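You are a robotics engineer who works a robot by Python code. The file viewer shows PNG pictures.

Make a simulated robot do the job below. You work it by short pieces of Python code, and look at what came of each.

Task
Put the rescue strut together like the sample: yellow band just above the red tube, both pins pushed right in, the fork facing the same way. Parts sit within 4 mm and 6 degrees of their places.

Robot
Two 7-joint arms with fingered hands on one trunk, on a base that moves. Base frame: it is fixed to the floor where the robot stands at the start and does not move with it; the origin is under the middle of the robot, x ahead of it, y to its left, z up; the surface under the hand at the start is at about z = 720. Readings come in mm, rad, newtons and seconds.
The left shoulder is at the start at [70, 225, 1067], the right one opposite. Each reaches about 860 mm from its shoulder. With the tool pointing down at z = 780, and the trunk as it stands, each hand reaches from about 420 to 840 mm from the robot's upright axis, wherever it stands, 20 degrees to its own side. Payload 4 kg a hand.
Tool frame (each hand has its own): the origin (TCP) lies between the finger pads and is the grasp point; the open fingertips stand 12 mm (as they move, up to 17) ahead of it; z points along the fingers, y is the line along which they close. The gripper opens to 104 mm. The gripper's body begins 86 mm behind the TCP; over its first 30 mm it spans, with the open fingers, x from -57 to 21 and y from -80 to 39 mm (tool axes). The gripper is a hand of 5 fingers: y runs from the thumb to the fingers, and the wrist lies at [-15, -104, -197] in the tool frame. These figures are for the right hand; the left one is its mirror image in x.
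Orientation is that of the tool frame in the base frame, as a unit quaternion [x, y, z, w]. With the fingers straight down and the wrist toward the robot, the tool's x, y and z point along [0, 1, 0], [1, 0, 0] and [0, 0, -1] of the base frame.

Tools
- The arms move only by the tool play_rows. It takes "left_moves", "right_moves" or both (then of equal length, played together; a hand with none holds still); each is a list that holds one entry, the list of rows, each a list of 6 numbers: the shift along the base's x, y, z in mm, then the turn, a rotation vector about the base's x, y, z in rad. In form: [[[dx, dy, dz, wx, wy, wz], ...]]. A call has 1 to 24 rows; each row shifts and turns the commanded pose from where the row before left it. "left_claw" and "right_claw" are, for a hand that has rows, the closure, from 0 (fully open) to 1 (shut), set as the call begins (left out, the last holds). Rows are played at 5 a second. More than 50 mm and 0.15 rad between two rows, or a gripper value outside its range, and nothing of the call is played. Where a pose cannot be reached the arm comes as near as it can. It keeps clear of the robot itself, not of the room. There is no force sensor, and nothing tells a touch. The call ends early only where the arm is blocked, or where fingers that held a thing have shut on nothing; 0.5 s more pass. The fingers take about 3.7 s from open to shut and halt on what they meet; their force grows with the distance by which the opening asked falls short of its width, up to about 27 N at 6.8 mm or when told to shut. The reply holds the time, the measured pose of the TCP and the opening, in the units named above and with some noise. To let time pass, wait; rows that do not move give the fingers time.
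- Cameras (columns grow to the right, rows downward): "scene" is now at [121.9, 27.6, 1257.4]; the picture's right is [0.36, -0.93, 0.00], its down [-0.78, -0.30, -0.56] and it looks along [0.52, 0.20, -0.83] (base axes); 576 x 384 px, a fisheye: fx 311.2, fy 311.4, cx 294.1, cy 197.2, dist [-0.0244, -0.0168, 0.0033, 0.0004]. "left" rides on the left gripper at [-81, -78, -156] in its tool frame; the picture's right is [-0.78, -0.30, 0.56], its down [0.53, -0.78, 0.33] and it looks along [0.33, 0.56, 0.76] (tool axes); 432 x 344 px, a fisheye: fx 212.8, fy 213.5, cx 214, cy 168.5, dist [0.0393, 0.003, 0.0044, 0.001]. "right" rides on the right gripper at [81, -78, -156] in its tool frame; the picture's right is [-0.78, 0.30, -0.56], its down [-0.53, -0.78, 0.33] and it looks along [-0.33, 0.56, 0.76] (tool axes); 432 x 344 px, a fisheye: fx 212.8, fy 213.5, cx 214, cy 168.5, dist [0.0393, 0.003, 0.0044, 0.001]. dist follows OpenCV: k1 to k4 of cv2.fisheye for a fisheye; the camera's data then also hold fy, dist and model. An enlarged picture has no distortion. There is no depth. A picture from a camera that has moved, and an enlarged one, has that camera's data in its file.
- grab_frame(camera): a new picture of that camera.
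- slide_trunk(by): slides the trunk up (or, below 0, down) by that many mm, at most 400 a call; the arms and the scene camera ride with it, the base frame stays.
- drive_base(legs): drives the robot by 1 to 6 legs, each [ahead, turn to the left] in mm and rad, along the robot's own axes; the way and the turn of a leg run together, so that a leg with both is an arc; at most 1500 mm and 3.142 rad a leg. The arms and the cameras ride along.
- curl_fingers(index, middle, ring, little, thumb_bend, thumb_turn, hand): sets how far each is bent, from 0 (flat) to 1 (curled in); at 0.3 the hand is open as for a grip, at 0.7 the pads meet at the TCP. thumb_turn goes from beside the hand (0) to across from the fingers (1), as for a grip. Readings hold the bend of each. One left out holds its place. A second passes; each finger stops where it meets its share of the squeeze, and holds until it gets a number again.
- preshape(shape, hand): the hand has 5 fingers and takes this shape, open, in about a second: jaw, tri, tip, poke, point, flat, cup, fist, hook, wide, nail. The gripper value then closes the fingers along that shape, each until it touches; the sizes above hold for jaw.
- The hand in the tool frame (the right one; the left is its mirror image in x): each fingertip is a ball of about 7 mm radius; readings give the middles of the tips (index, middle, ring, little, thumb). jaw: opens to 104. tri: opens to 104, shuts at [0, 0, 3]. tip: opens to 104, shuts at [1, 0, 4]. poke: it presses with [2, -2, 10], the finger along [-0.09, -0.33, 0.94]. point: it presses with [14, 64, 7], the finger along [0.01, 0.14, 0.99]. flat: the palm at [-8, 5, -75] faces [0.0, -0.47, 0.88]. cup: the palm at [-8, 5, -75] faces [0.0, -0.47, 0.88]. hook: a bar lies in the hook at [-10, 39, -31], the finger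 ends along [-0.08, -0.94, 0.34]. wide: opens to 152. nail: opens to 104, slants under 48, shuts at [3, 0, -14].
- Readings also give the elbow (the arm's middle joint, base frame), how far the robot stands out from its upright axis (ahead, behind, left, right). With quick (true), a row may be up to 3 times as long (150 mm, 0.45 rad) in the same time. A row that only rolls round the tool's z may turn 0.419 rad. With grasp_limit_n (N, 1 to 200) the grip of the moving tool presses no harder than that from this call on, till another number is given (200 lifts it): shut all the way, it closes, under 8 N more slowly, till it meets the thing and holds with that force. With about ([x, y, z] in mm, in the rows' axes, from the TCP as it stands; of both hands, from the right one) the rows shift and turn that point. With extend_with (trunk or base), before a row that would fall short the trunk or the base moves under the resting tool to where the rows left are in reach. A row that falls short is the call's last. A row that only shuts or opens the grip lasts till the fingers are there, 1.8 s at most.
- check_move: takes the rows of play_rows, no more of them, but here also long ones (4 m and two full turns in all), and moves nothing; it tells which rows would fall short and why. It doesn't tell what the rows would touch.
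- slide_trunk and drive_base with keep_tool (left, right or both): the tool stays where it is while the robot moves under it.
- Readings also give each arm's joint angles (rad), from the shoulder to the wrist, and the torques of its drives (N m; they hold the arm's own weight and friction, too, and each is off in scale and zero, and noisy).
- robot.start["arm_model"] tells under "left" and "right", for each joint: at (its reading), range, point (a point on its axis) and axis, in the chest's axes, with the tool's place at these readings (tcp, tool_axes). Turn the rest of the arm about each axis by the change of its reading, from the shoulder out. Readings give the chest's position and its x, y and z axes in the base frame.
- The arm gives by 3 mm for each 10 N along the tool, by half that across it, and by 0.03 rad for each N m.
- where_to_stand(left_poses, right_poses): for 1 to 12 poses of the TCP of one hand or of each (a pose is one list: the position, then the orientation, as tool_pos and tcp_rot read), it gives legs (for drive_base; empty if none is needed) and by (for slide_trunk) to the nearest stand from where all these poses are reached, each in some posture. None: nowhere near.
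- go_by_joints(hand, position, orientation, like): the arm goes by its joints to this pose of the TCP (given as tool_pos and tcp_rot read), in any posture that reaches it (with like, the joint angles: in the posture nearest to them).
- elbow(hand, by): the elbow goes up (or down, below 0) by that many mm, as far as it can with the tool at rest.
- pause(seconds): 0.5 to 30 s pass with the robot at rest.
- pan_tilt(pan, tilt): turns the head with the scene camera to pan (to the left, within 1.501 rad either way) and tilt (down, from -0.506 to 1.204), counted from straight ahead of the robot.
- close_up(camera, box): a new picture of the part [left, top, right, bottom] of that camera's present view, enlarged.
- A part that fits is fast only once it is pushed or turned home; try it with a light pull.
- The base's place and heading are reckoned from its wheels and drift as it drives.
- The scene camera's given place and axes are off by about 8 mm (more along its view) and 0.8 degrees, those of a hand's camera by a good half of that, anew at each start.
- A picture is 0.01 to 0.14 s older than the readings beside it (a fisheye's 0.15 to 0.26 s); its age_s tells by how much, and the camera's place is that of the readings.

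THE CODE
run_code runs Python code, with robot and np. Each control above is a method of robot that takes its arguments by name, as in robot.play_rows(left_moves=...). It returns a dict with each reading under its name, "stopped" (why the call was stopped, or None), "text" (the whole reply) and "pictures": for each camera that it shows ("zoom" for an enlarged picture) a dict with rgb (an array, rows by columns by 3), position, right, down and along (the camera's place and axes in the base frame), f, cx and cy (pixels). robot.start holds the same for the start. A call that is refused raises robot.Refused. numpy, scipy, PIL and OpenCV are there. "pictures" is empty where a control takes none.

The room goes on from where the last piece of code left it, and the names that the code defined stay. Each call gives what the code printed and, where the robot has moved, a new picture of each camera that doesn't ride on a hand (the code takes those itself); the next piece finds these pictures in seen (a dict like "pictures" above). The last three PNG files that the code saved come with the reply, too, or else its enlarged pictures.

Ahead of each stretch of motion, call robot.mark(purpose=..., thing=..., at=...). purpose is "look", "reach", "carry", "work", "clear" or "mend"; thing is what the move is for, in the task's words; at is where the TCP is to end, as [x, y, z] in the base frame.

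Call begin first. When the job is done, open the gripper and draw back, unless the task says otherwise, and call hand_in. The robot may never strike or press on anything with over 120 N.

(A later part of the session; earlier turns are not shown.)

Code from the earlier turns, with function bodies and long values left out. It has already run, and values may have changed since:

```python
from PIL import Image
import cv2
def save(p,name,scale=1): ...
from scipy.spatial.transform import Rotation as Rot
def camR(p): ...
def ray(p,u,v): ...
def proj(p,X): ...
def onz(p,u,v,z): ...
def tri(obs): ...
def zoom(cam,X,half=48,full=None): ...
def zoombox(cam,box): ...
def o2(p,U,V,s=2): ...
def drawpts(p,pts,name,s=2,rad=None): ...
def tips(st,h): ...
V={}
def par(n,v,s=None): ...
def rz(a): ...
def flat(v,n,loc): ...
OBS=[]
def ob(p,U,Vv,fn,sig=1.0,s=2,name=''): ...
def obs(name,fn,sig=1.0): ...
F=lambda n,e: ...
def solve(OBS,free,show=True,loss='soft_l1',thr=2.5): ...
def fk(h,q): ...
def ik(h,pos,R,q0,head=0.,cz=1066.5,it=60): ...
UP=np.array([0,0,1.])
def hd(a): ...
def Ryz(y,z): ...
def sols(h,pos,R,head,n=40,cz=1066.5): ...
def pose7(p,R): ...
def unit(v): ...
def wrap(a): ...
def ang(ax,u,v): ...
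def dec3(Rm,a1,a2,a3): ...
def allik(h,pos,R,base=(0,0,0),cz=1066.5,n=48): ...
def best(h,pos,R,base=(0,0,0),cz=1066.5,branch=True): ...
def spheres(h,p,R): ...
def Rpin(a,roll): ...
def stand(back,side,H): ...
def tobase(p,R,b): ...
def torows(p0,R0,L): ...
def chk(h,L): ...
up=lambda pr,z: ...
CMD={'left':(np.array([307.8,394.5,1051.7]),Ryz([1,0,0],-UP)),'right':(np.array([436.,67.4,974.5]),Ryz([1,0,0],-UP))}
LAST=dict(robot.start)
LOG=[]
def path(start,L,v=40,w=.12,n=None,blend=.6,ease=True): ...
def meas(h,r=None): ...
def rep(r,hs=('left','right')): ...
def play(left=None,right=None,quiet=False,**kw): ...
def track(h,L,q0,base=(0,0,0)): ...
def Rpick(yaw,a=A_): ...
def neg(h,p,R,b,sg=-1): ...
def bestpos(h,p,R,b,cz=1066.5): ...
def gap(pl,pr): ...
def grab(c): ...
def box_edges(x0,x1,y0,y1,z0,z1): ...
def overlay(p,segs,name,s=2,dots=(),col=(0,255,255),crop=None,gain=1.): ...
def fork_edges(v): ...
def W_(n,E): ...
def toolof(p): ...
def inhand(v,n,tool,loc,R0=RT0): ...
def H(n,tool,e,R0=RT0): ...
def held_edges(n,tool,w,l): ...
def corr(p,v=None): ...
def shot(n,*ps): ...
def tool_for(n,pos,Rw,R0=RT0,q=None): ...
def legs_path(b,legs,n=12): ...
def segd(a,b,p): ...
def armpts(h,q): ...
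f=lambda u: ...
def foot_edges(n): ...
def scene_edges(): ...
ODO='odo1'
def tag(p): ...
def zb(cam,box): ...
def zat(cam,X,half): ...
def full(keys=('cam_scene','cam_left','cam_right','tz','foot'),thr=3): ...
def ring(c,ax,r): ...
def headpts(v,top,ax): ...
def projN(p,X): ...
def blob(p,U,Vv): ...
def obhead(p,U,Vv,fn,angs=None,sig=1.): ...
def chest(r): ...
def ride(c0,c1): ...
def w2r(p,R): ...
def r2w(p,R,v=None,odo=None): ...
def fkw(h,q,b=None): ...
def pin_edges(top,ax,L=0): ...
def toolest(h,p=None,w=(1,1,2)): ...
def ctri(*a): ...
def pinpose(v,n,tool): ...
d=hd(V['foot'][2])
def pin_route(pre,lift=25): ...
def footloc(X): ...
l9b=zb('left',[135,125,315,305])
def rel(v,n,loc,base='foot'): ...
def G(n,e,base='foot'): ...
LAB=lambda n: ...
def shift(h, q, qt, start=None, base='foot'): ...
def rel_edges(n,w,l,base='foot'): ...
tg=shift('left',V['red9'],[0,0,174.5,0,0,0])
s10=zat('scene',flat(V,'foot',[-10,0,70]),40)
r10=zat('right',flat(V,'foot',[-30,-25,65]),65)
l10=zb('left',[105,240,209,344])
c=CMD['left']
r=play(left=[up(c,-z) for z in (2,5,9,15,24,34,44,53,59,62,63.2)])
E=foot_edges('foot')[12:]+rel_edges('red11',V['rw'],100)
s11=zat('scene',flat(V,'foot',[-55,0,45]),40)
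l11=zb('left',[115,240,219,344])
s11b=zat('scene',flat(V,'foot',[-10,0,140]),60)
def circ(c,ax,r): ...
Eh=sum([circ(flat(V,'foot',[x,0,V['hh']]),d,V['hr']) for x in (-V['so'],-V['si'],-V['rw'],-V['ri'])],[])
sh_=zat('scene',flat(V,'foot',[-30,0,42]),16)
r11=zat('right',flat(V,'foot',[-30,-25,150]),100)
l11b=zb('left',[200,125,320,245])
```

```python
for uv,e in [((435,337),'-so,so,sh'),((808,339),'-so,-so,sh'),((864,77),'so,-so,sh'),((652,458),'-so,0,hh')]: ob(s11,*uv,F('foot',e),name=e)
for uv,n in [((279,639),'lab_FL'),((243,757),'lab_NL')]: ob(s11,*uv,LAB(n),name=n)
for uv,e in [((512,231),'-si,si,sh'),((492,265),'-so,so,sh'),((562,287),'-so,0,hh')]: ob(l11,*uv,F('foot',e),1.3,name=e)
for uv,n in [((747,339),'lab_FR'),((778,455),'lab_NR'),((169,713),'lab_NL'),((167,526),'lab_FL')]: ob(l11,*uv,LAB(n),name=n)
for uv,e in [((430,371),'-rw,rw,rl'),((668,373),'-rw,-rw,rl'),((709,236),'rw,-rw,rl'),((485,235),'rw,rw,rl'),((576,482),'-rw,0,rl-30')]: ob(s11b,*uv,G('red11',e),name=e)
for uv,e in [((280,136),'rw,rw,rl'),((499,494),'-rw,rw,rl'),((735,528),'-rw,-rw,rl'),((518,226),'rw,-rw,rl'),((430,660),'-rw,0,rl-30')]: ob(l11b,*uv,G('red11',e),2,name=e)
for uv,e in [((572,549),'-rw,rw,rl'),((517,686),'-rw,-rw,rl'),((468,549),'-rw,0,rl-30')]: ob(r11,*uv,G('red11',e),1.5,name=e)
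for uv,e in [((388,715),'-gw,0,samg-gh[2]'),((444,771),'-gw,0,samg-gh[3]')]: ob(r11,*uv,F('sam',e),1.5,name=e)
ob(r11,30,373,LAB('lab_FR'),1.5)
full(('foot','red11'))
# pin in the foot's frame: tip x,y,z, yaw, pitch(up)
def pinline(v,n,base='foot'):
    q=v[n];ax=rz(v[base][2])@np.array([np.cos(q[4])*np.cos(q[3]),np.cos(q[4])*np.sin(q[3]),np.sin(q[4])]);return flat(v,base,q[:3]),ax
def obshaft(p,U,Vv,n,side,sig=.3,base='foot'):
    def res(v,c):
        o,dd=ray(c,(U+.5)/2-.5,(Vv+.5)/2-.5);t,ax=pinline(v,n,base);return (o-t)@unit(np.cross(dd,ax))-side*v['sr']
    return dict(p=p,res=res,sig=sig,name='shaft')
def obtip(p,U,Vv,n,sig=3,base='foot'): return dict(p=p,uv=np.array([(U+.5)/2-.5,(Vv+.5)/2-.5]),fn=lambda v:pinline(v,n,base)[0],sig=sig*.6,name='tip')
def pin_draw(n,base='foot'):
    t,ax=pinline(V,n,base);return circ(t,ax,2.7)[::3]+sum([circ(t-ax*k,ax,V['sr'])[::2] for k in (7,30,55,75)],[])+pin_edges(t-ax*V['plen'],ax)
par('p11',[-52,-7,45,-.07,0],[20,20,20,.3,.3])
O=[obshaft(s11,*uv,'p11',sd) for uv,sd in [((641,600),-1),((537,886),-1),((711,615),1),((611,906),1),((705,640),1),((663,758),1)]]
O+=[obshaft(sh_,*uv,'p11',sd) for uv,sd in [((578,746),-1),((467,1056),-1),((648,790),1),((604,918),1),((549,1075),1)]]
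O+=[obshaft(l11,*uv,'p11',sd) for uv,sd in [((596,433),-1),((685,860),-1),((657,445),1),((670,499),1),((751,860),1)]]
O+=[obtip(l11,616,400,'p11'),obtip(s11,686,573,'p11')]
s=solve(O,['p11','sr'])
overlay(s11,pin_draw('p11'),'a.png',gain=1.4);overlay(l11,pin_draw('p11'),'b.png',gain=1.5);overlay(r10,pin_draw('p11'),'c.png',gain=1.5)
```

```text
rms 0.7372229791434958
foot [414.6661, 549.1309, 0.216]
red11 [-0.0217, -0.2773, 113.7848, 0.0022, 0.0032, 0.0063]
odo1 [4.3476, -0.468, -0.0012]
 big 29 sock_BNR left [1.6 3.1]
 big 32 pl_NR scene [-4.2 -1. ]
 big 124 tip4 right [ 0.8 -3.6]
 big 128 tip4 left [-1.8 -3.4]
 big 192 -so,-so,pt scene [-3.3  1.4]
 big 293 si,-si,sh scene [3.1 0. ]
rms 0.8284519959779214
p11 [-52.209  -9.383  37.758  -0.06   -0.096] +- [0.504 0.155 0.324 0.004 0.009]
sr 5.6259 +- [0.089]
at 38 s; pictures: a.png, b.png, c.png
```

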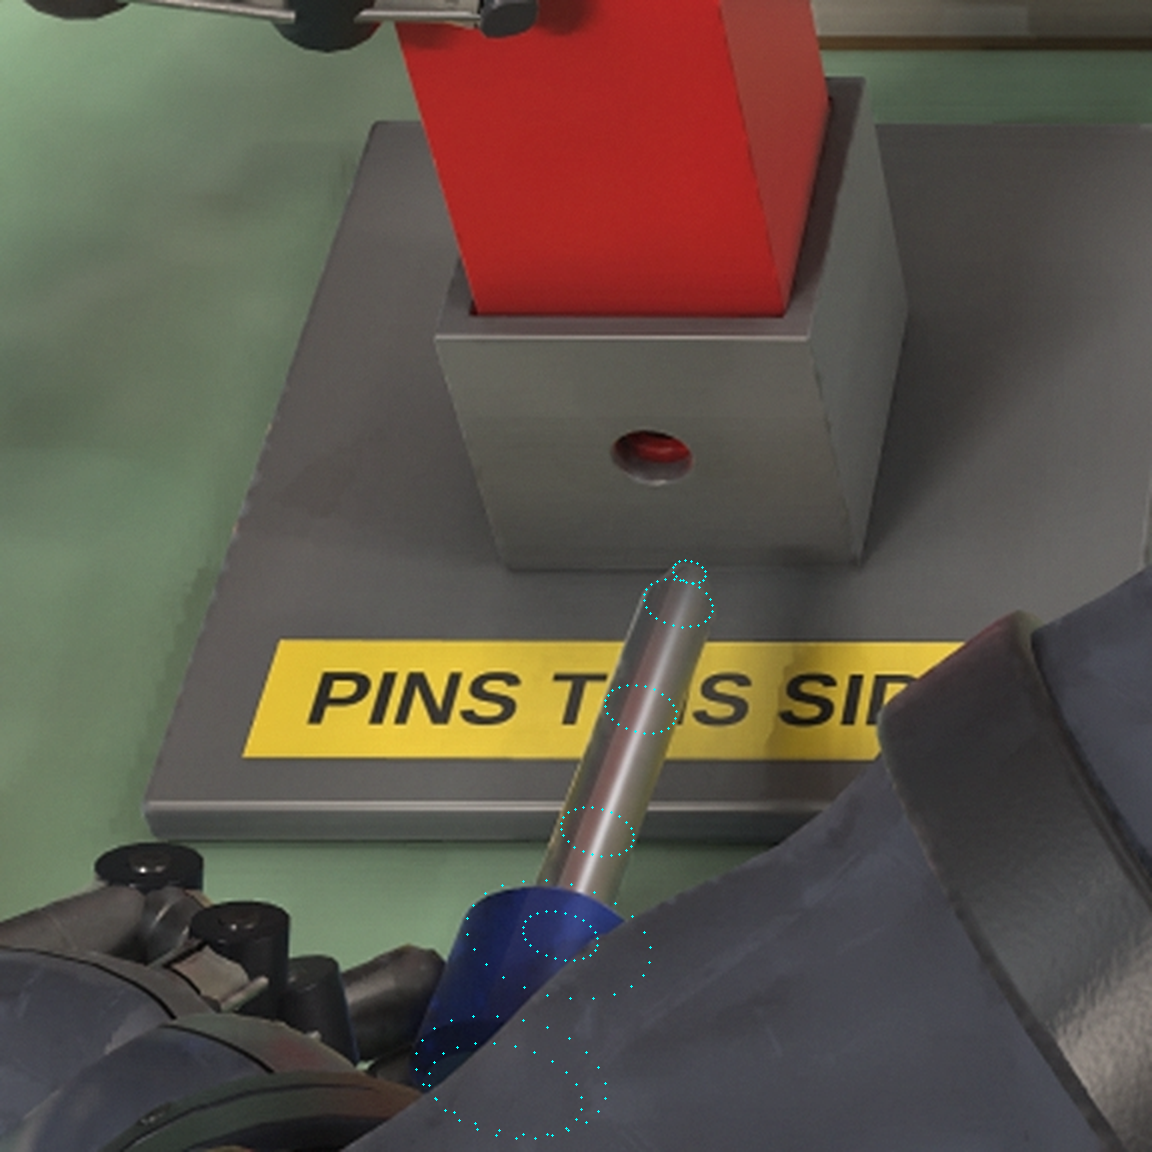

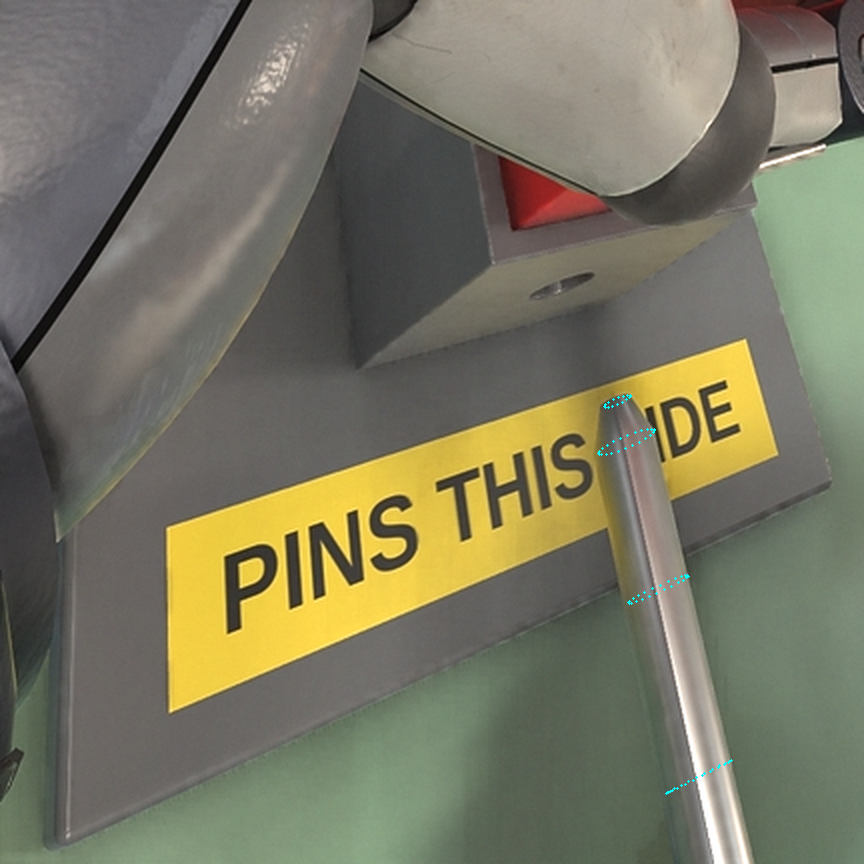

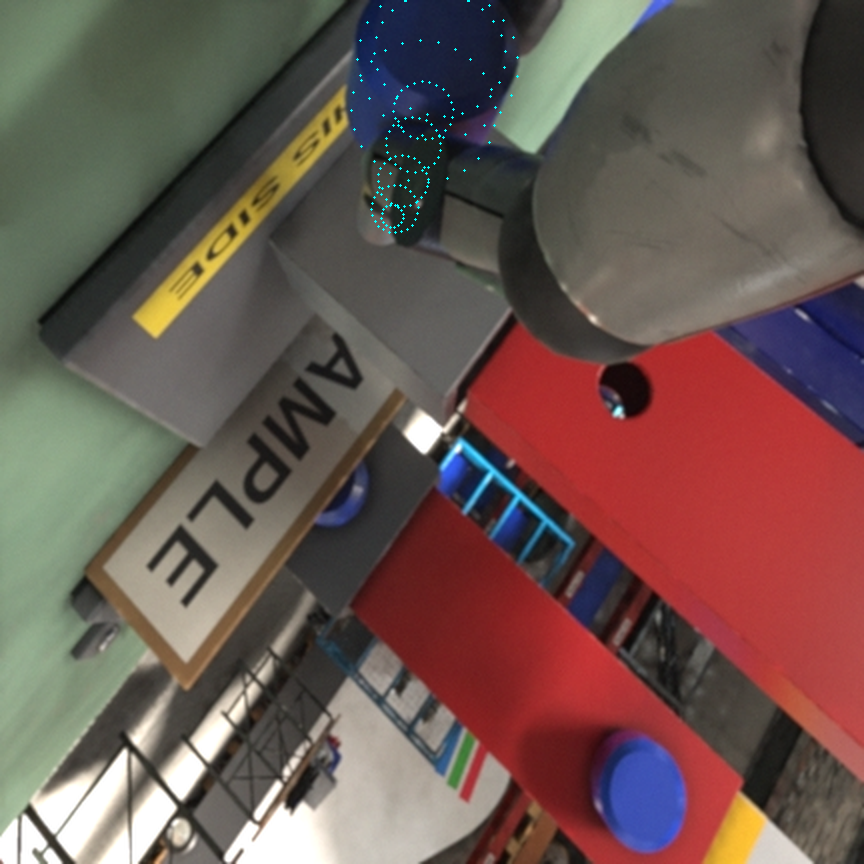

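```python
for r_ in LOG[-5:]: print(r_['time'],r_['right_opening'],r_['right_fingertips'][:2],r_['right_fingertips'][4],r_['right_bend'],r_['right_tool_pos'],r_['right_tcp_rot'],r_['right_joint angles'])
ims=[]
def snap():
    z=zat('scene',flat(V,'foot',[-55,0,45]),40);z2=zb('right',[172,185,244,257])
    ims.append(np.vstack([z['rgb'][200:500,240:420],cv2.resize(z2['rgb'],(180,180))]));return z
snap()
for i in range(4):
    r=robot.pause(seconds=.5);rep(r,());snap()
    print(r['time'],r['right_opening'],r['right_fingertips'][:2],r['right_fingertips'][4],r['right_joint angles'])
Image.fromarray(np.clip(np.hstack(ims)*1.5,0,255).astype(np.uint8)).resize((1350,720)).save('a.png')
```

```text
27.6 16.4 [[9.4, 14.8, 4.2], [-8.6, 13.4, 3.2]] [-1.2, -19.6, 3.9] [0.63, 0.65, 0.98, 0.99, 0.62, 1.0] [426.7, -87.8, 821.7] [0.817, 0.494, 0.253, -0.157] [1.703, 2.061, -1.962, 2.129, -2.187, 0.585, -1.73]
29.2 15.1 [[9.6, 14.9, 5.1], [-8.9, 13.6, 4.8]] [-1.2, -19.6, 3.9] [0.63, 0.65, 1.0, 1.0, 0.62, 1.0] [426.9, -87.7, 893.8] [0.817, 0.494, 0.253, -0.157] [1.716, 2.089, -1.735, 2.169, -1.962, 0.773, -1.866]
34.4 15.0 [[7.9, 15.3, 5.9], [-10.2, 13.1, 3.5]] [-1.2, -19.6, 3.9] [0.63, 0.65, 1.0, 1.0, 0.62, 1.0] [266.1, 518.9, 768.2] [-0.179, 0.855, -0.117, 0.472] [1.504, -0.056, -1.979, 1.848, -2.66, 1.337, -2.826]
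35.9 15.5 [[2.9, 14.3, 4.1], [-10.3, 13.0, 2.8]] [-2.4, -20.4, 3.4] [0.63, 0.66, 1.0, 1.0, 0.62, 1.0] [266.3, 518.7, 768.2] [-0.18, 0.855, -0.117, 0.472] [1.504, -0.056, -1.981, 1.848, -2.662, 1.337, -2.824]
38.3 15.5 [[2.9, 14.3, 4.1], [-10.3, 13.0, 2.8]] [-4.0, -19.5, 2.7] [0.64, 0.66, 1.0, 1.0, 0.62, 1.0] [266.3, 518.6, 768.2] [-0.179, 0.855, -0.117, 0.472] [1.504, -0.056, -1.979, 1.85, -2.662, 1.337, -2.824]
38.8 15.5 [[2.9, 14.3, 4.1], [-10.3, 13.0, 2.8]] [-4.0, -19.5, 2.7] [1.504, -0.056, -1.979, 1.85, -2.662, 1.337, -2.824]
39.3 15.5 [[2.9, 14.3, 4.1], [-10.3, 13.0, 2.8]] [-4.0, -19.5, 2.7] [1.504, -0.056, -1.979, 1.85, -2.662, 1.337, -2.824]
39.8 15.5 [[2.9, 14.3, 4.1], [-10.3, 13.0, 2.8]] [-4.0, -19.5, 2.7] [1.504, -0.056, -1.979, 1.848, -2.662, 1.337, -2.824]
40.4 15.5 [[2.9, 14.3, 4.1], [-10.3, 13.0, 2.8]] [-4.0, -19.5, 2.7] [1.504, -0.056, -1.981, 1.848, -2.662, 1.337, -2.824]
at 40 s; pictures: scene, a.png
```

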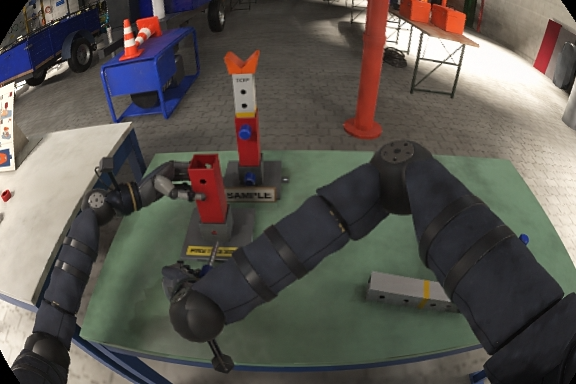

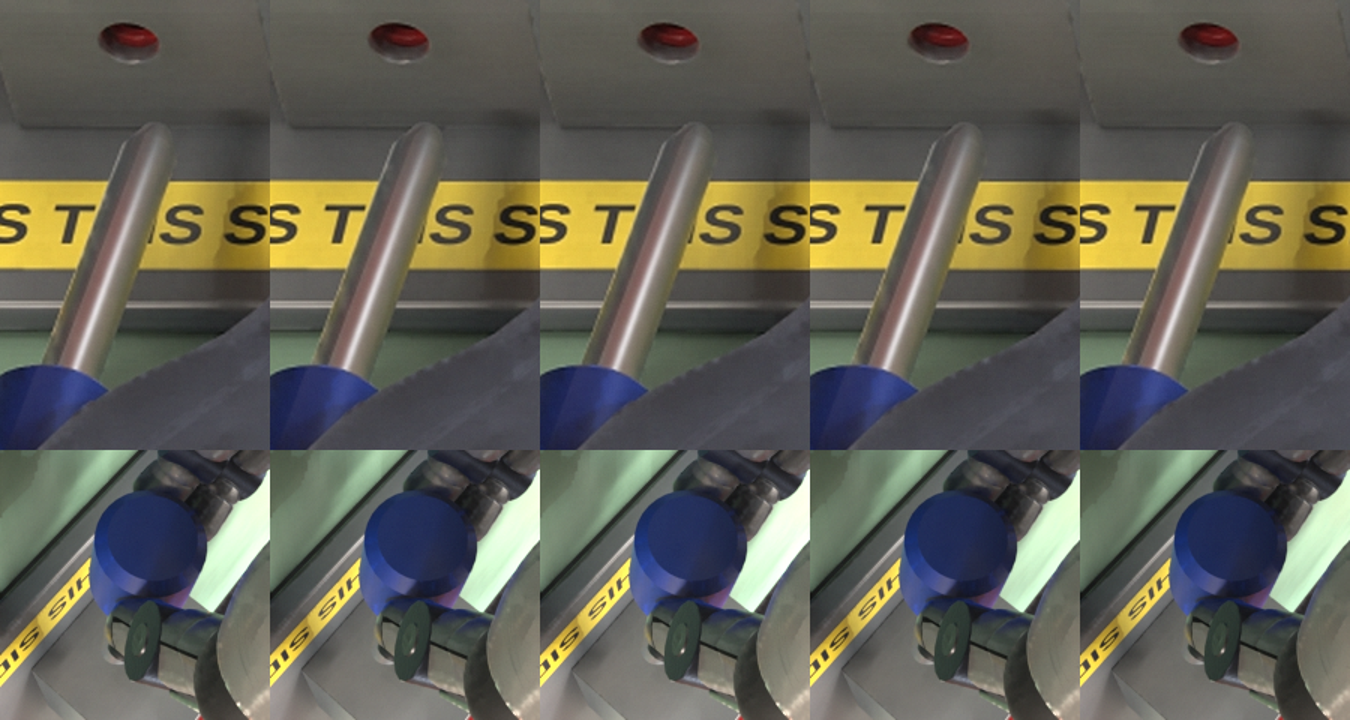

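```python
def pq(q): return np.r_[q[:3],Rot.from_euler('ZY',[q[3],-q[4]]).as_rotvec()]
tg=shift('right',pq(V['p11']),[-35,0,42.2,0,0,0])
dr=rz(-V[ODO][2])@hd(V['foot'][2]);lfr=np.cross(UP,dr)
t=chk('right',[tg,(tg[0]+dr*82,tg[1])]);print(t,LAST['right_shape'])
S,r_=spheres('right',*tg);print((S[:,2]-r_-V['tz']).round())
if 'every row' in t:
    robot.mark(purpose='carry',thing='first pin',at=(tg[0]+dr*80).tolist())
    r=play(right=path(CMD['right'],[tg],n=4),left=path(CMD['left'],[up(CMD['left'],-1.8)],n=4));print(r['left_joint torques'],r['right_joint torques'],r['right_fingertips'])
    par('p12',[-35,0,42.2,0,0],[3,3,3,.03,.03])
    s12=zat('scene',flat(V,'foot',[-55,0,45]),40);l12=zb('left',[115,240,219,344]);r12=zb('right',[172,185,244,257])
    overlay(s12,pin_draw('p12'),'a.png',gain=1.4);overlay(l12,pin_draw('p12')+Eh[:48],'b.png',gain=1.5);overlay(r12,pin_draw('p12'),'c.png',gain=1.5)
```

```text
every row is in reach
right fingertips at the last pose, as now bent (base frame): [[361.0, 555.0, 754.0], [366.0, 559.0, 765.0], [314.0, 548.0, 815.0], [315.0, 551.0, 827.0], [371.0, 527.0, 773.0]] tri
[ 18.  32.  49.  68.  39.  18.  32.  50.  70.  41.  96.  70.  92.  76.  62. 108. 127.  55.]
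left t 41.6 pos [409.7 560.8 870.4] err [-1.5  0.6  0.8] [-0.     0.002 -0.004] open 36.0 q [ 0.62  0.56 -0.46  1.45  1.79 -0.84  0.32]
right t 41.6 pos [284.  525.4 763.4] err [2.3 0.4 0.8] [ 0.008 -0.003 -0.001] open 15.5 q [ 1.45 -0.03 -2.    1.83 -2.8   1.32 -2.89]
[21.54, 3.81, 3.7, 5.93, 1.29, 0.76, 0.02] [13.12, 0.14, 5.5, 2.1, -1.01, 0.42, 0.03] [[2.9, 14.3, 4.1], [-10.3, 13.0, 2.8], [-25.4, -3.8, -65.8], [-36.8, -5.8, -70.2], [-4.0, -19.5, 2.7]]
at 42 s; pictures: scene, a.png, b.png, c.png
```

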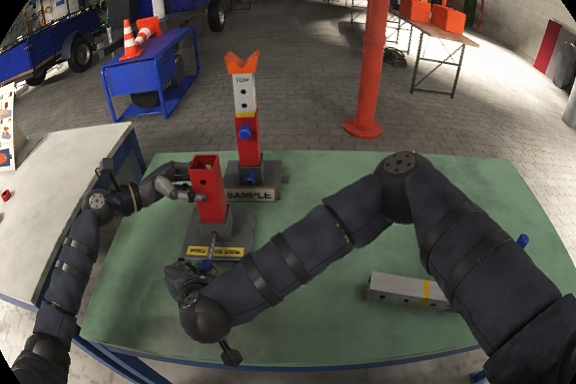

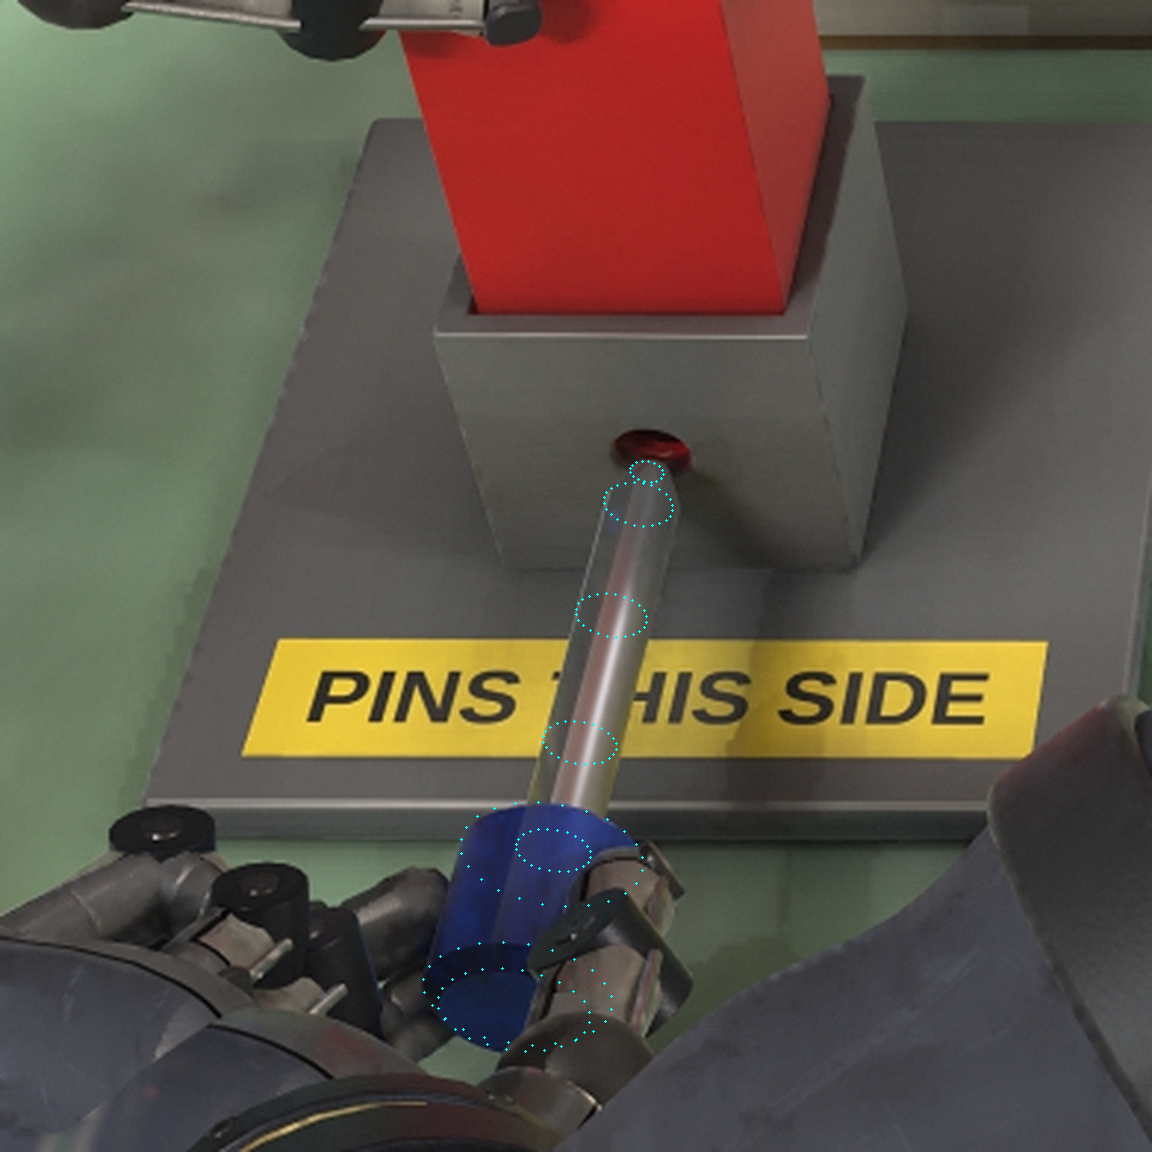

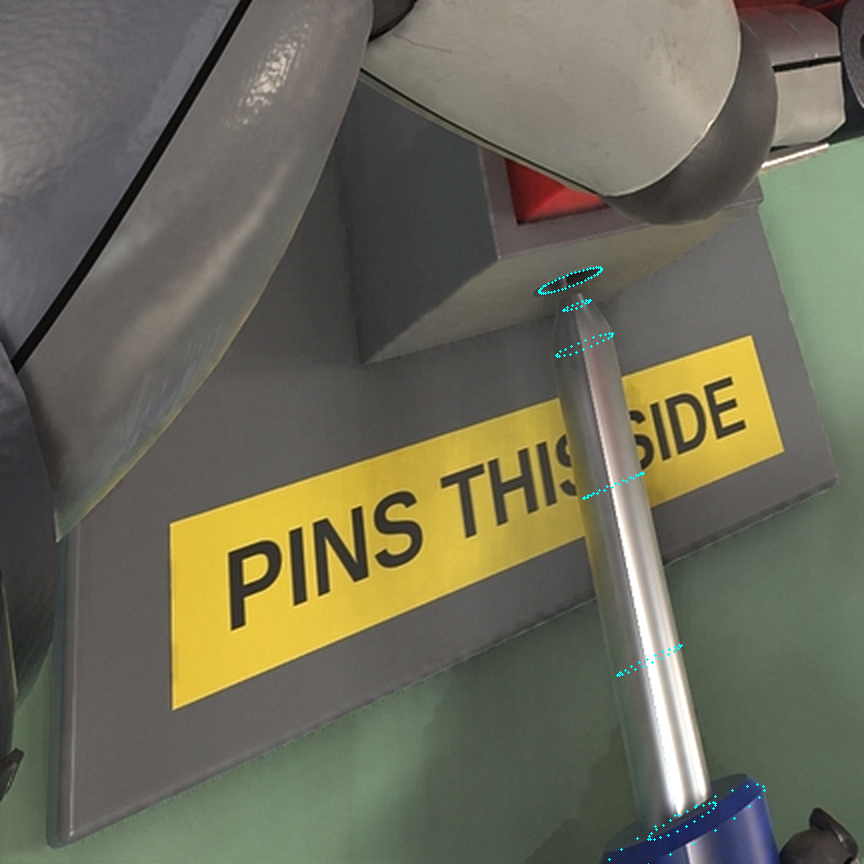

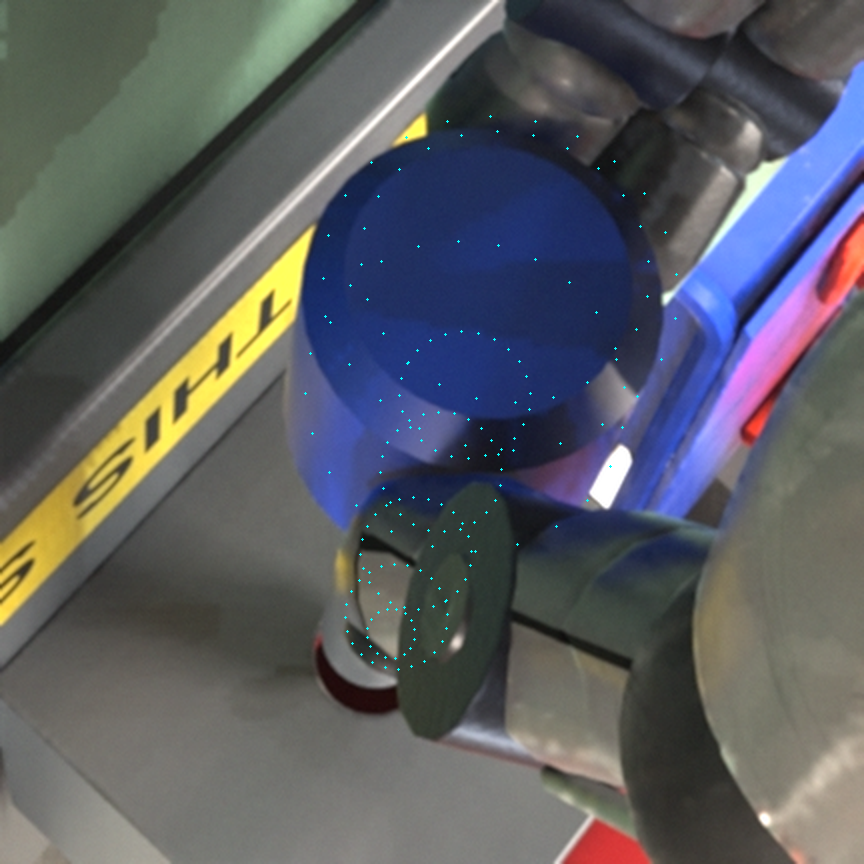

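```python
c=CMD['right'];c=(c[0]+lfr*.5,c[1])
robot.mark(purpose='work',thing='first pin',at=(c[0]+dr*79).tolist())
r=play(right=[(c[0]+dr*x,c[1]) for x in (2,5,9,14,20,28,37,45,50)]);print(r['right_joint torques'],r['right_fingertips'])
par('p13',[15,0,42.2,0,0],[3,3,3,.03,.03])
s13=zat('scene',flat(V,'foot',[-45,0,45]),40);l13=zb('left',[115,240,219,344]);r13=zb('right',[172,185,244,257])
overlay(s13,pin_draw('p13'),'a.png',gain=1.4);overlay(l13,pin_draw('p13')+Eh[:48],'b.png',gain=1.5);overlay(r13,pin_draw('p13'),'c.png',gain=1.5)
```

```text
right t 43.9 pos [330.8 536.8 763.1] err [0.4 0.5 0.5] [ 0.008 -0.003 -0.001] open 16.1 q [ 1.55 -0.02 -2.07  1.72 -2.75  1.14 -2.86]
[14.41, 0.09, 5.38, 0.81, -0.96, 0.29, 0.02] [[2.3, 15.2, 4.3], [-10.3, 13.0, 2.8], [-25.4, -3.8, -65.8], [-36.8, -5.8, -70.2], [-2.6, -20.1, 3.1]]
at 44 s; pictures: scene, a.png, b.png, c.png
```

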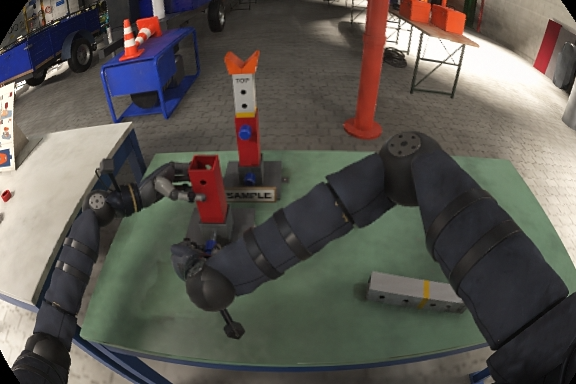

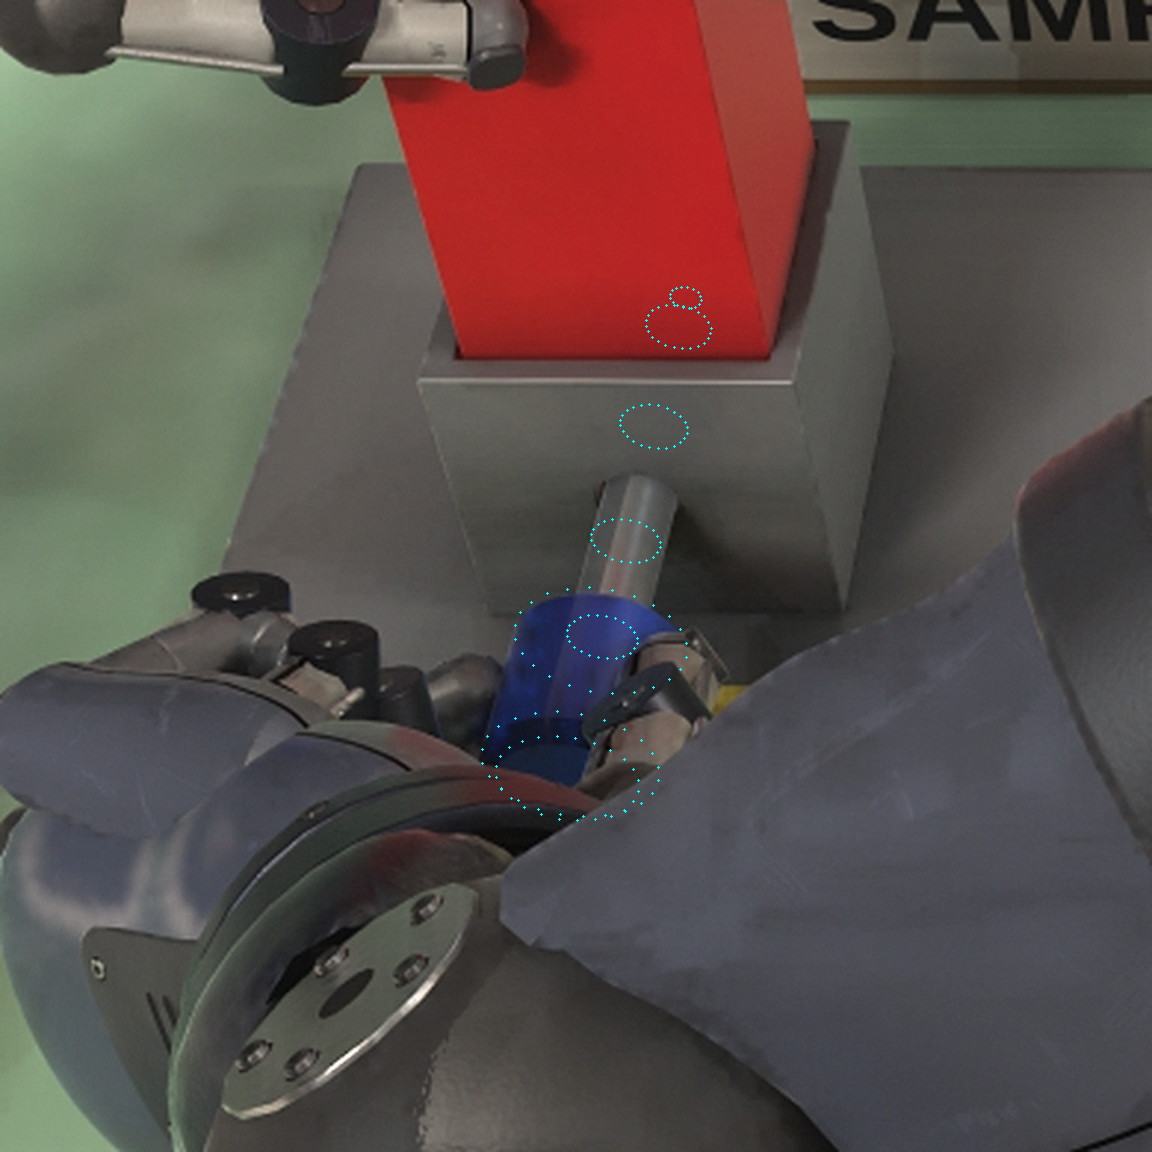

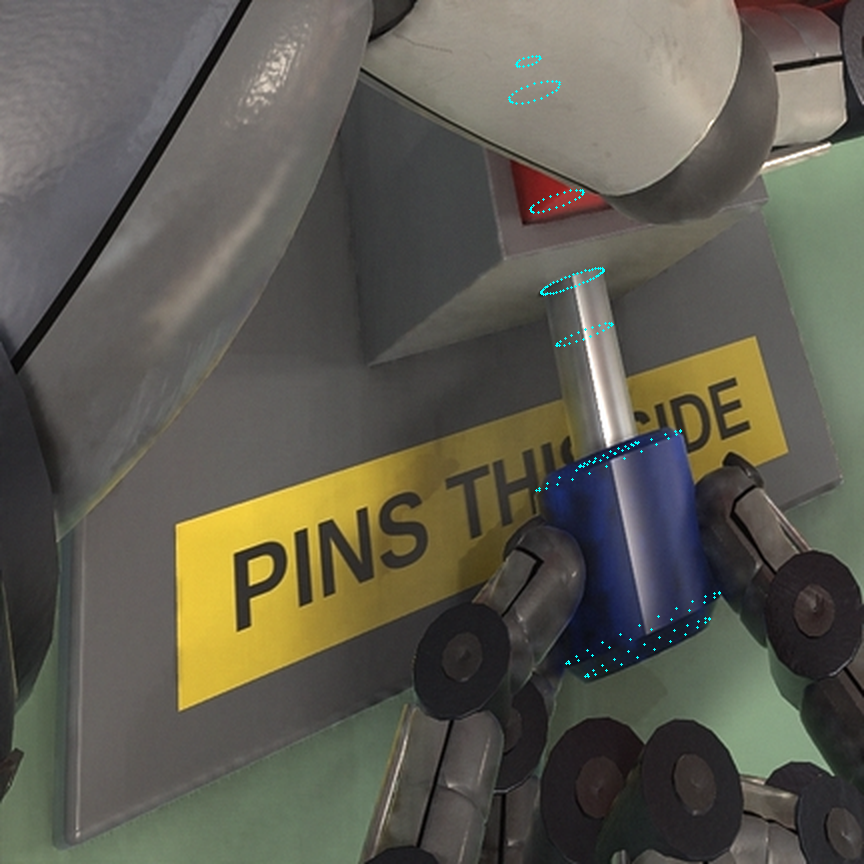

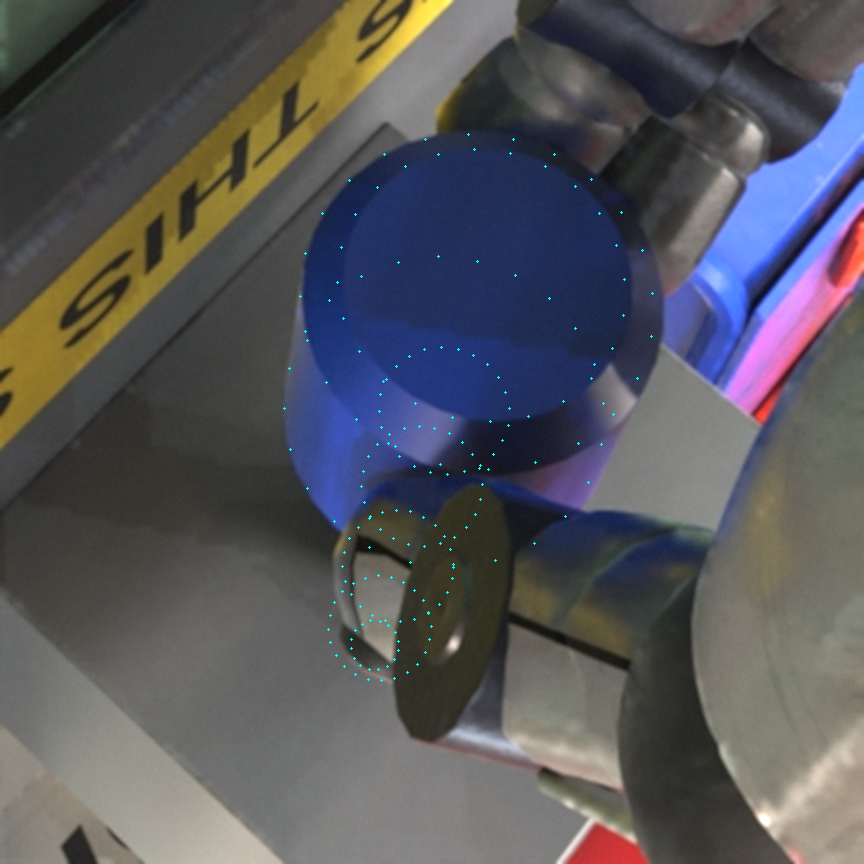

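```python
c=CMD['right'];c=(c[0]+lfr*.4,c[1])
r=play(right=[(c[0]+dr*x,c[1]) for x in (3,6,9,12,16,20,24,27,29,30.5)]);print(r['right_joint torques'],r['left_joint torques'],r['right_fingertips'])
par('p14',[45.5,0,42.2,0,0],[3,3,3,.03,.03])
s14=zat('scene',flat(V,'foot',[-25,0,45]),40);l14=zb('left',[115,240,219,344]);r14=zb('right',[172,185,244,257])
overlay(s14,foot_edges('foot'),'a.png',gain=1.4);overlay(l14,[],'b.png',gain=1.5);overlay(r14,pin_draw('p14'),'c.png',gain=1.5)
```

```text
right t 46.2 pos [357.9 542.6 762.4] err [-2.2 -0.7 -0.2] [ 0.01  -0.003 -0.   ] open 16.9 q [ 1.58 -0.02 -2.1   1.65 -2.71  1.05 -2.87]
[15.46, 1.11, 5.43, -1.55, -1.52, 0.59, -0.07] [19.91, 3.85, 2.77, 5.87, 0.99, 0.31, 0.05] [[1.3, 14.3, 4.3], [-10.7, 12.9, 2.5], [-25.4, -3.8, -65.8], [-36.8, -5.8, -70.2], [-4.4, -21.0, 3.0]]
at 46 s; pictures: scene, a.png, b.png, c.png
```

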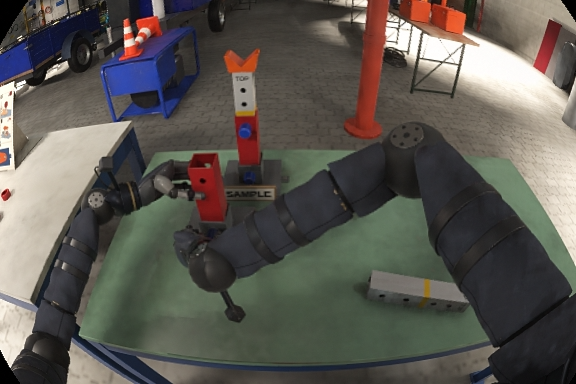

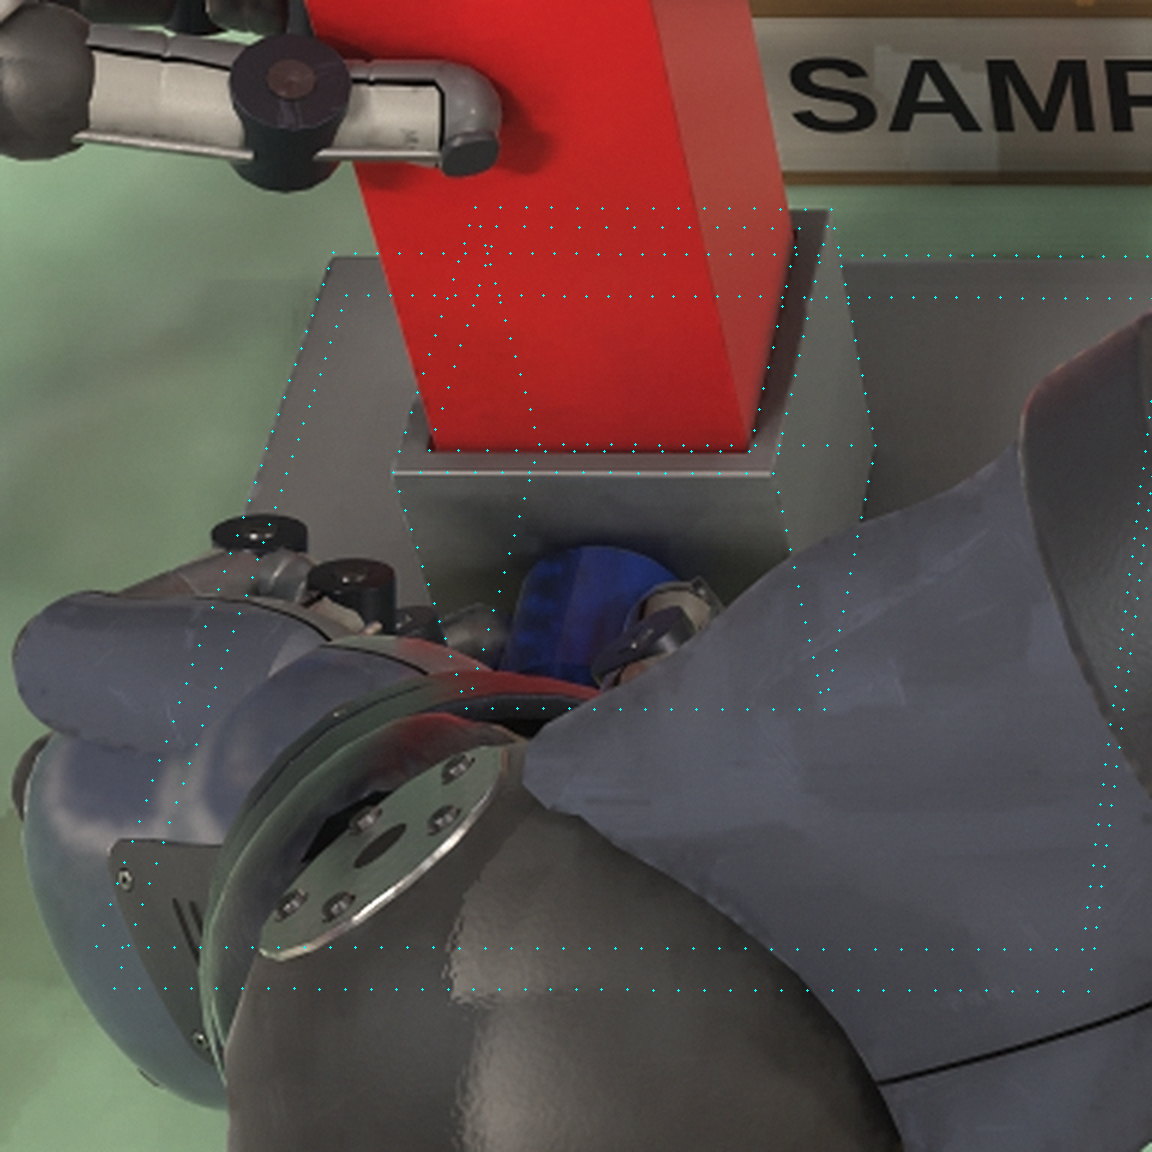

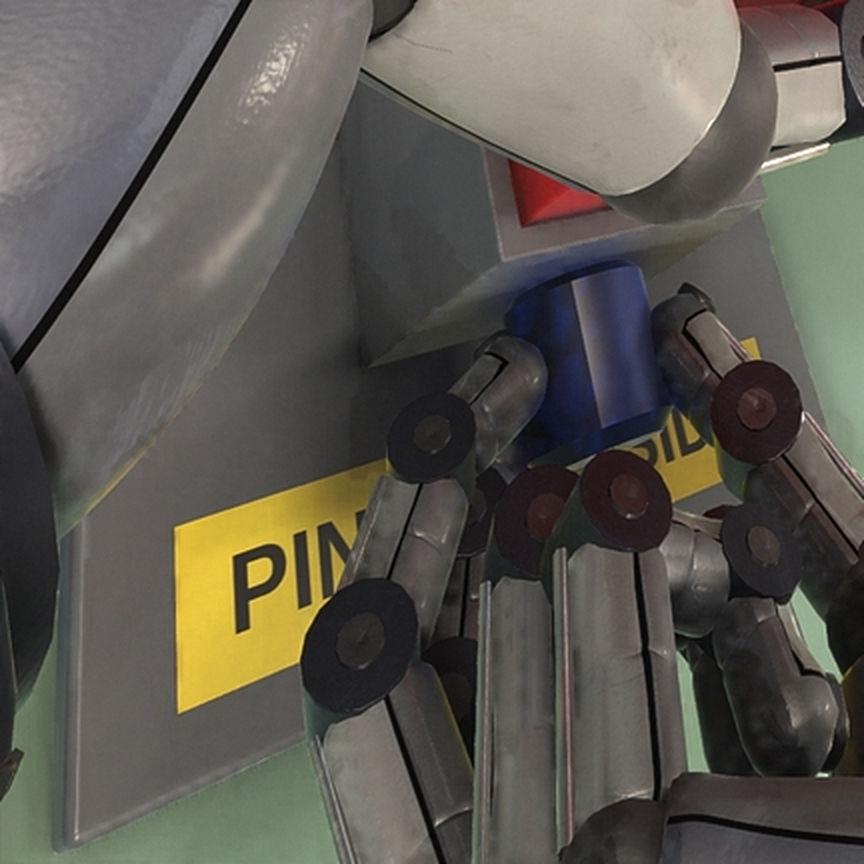

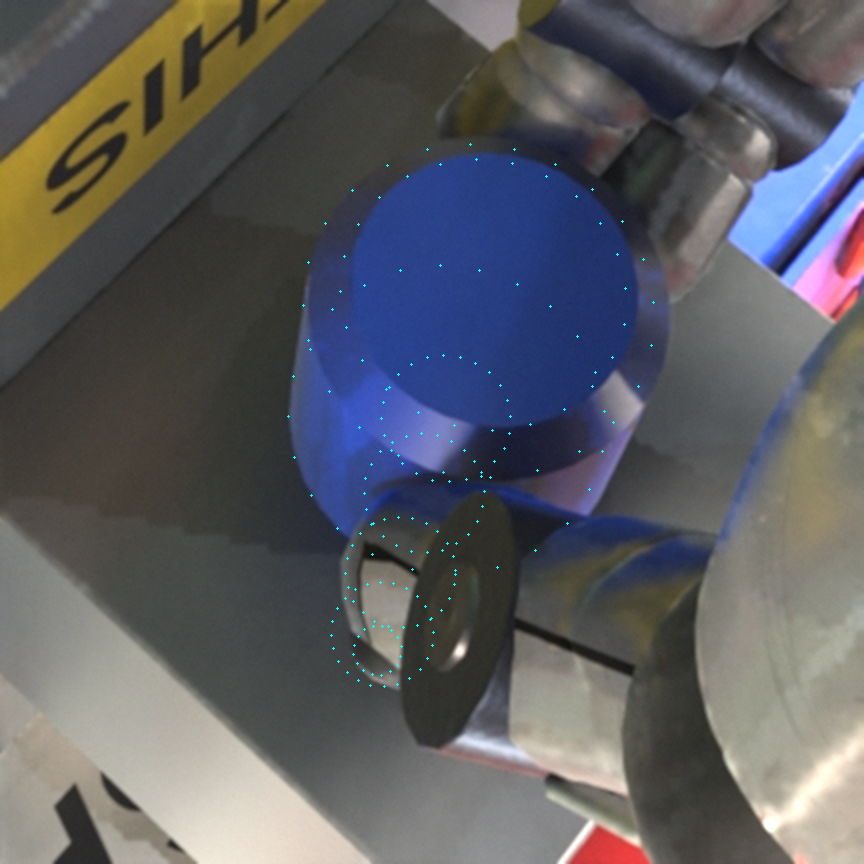

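```python
for p,L in ((l13,[(523,225),(503,259),(756,336),(788,456),(179,711),(176,525)]),(l14,[(521,228),(502,262),(754,338),None,(178,714),(175,527)])):
    for uv,fn in zip(L,[F('foot','-si,si,sh'),F('foot','-so,so,sh'),LAB('lab_FR'),LAB('lab_NR'),LAB('lab_NL'),LAB('lab_FL')]):
        if uv: ob(p,*uv,fn,1.2)
sam2=lambda v:(flat(v,'sam',[-v['rw']-v['pl']-v['gap2'],0,v['hh']+140]),hd(v['sam'][2]))
OBS.append(obhead(l9b,330,90,sam2));OBS.append(obhead(r10,640,790,sam2));ob(l9b,403,27,F('sam','-rw,-rw,pt+2*rl'),1.5);ob(r10,743,782,F('sam','-rw,rw,pt+2*rl'),1.5)
full(('foot','gap1','gap2','pl','pr','hh'),thr=4)
def gapdraw(g,x0,z,base='foot'): return circ(flat(V,base,[-x0-g,0,z]),hd(V[base][2]),V['pr'])
im=[]
for g in (0,2,4):
    overlay(l14,gapdraw(g,V['so'],V['hh']),'t.png',s=6,crop=(1440,660,2100,1140),gain=2.2);im.append(np.array(Image.open('t.png')))
Image.fromarray(np.vstack(im)).save('a.png')
im=[]
for g in (0,2,4):
    overlay(s14,gapdraw(g,V['so'],V['hh']),'t.png',s=6,crop=(1450,1560,2150,1900),gain=2.2);im.append(np.array(Image.open('t.png')))
Image.fromarray(np.vstack(im)).save('b.png')
l14s=zat('left',flat(V,'sam',[-30,0,182]),30);overlay(l14s,gapdraw(0,V['rw'],182,'sam')+scene_edges(),'c.png',gain=1.5)
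```

```text
rms 0.740169549435957
foot [414.5622, 549.1106, 0.2163]
gap1 2.5674
gap2 2.8661
pl 27.2508
pr 13.5938
hh 41.4798
odo1 [4.2584, -0.4833, -0.0012]
 big 32 pl_NR scene [-4.2 -1. ]
at 46 s; pictures: t.png, b.png, c.png
```

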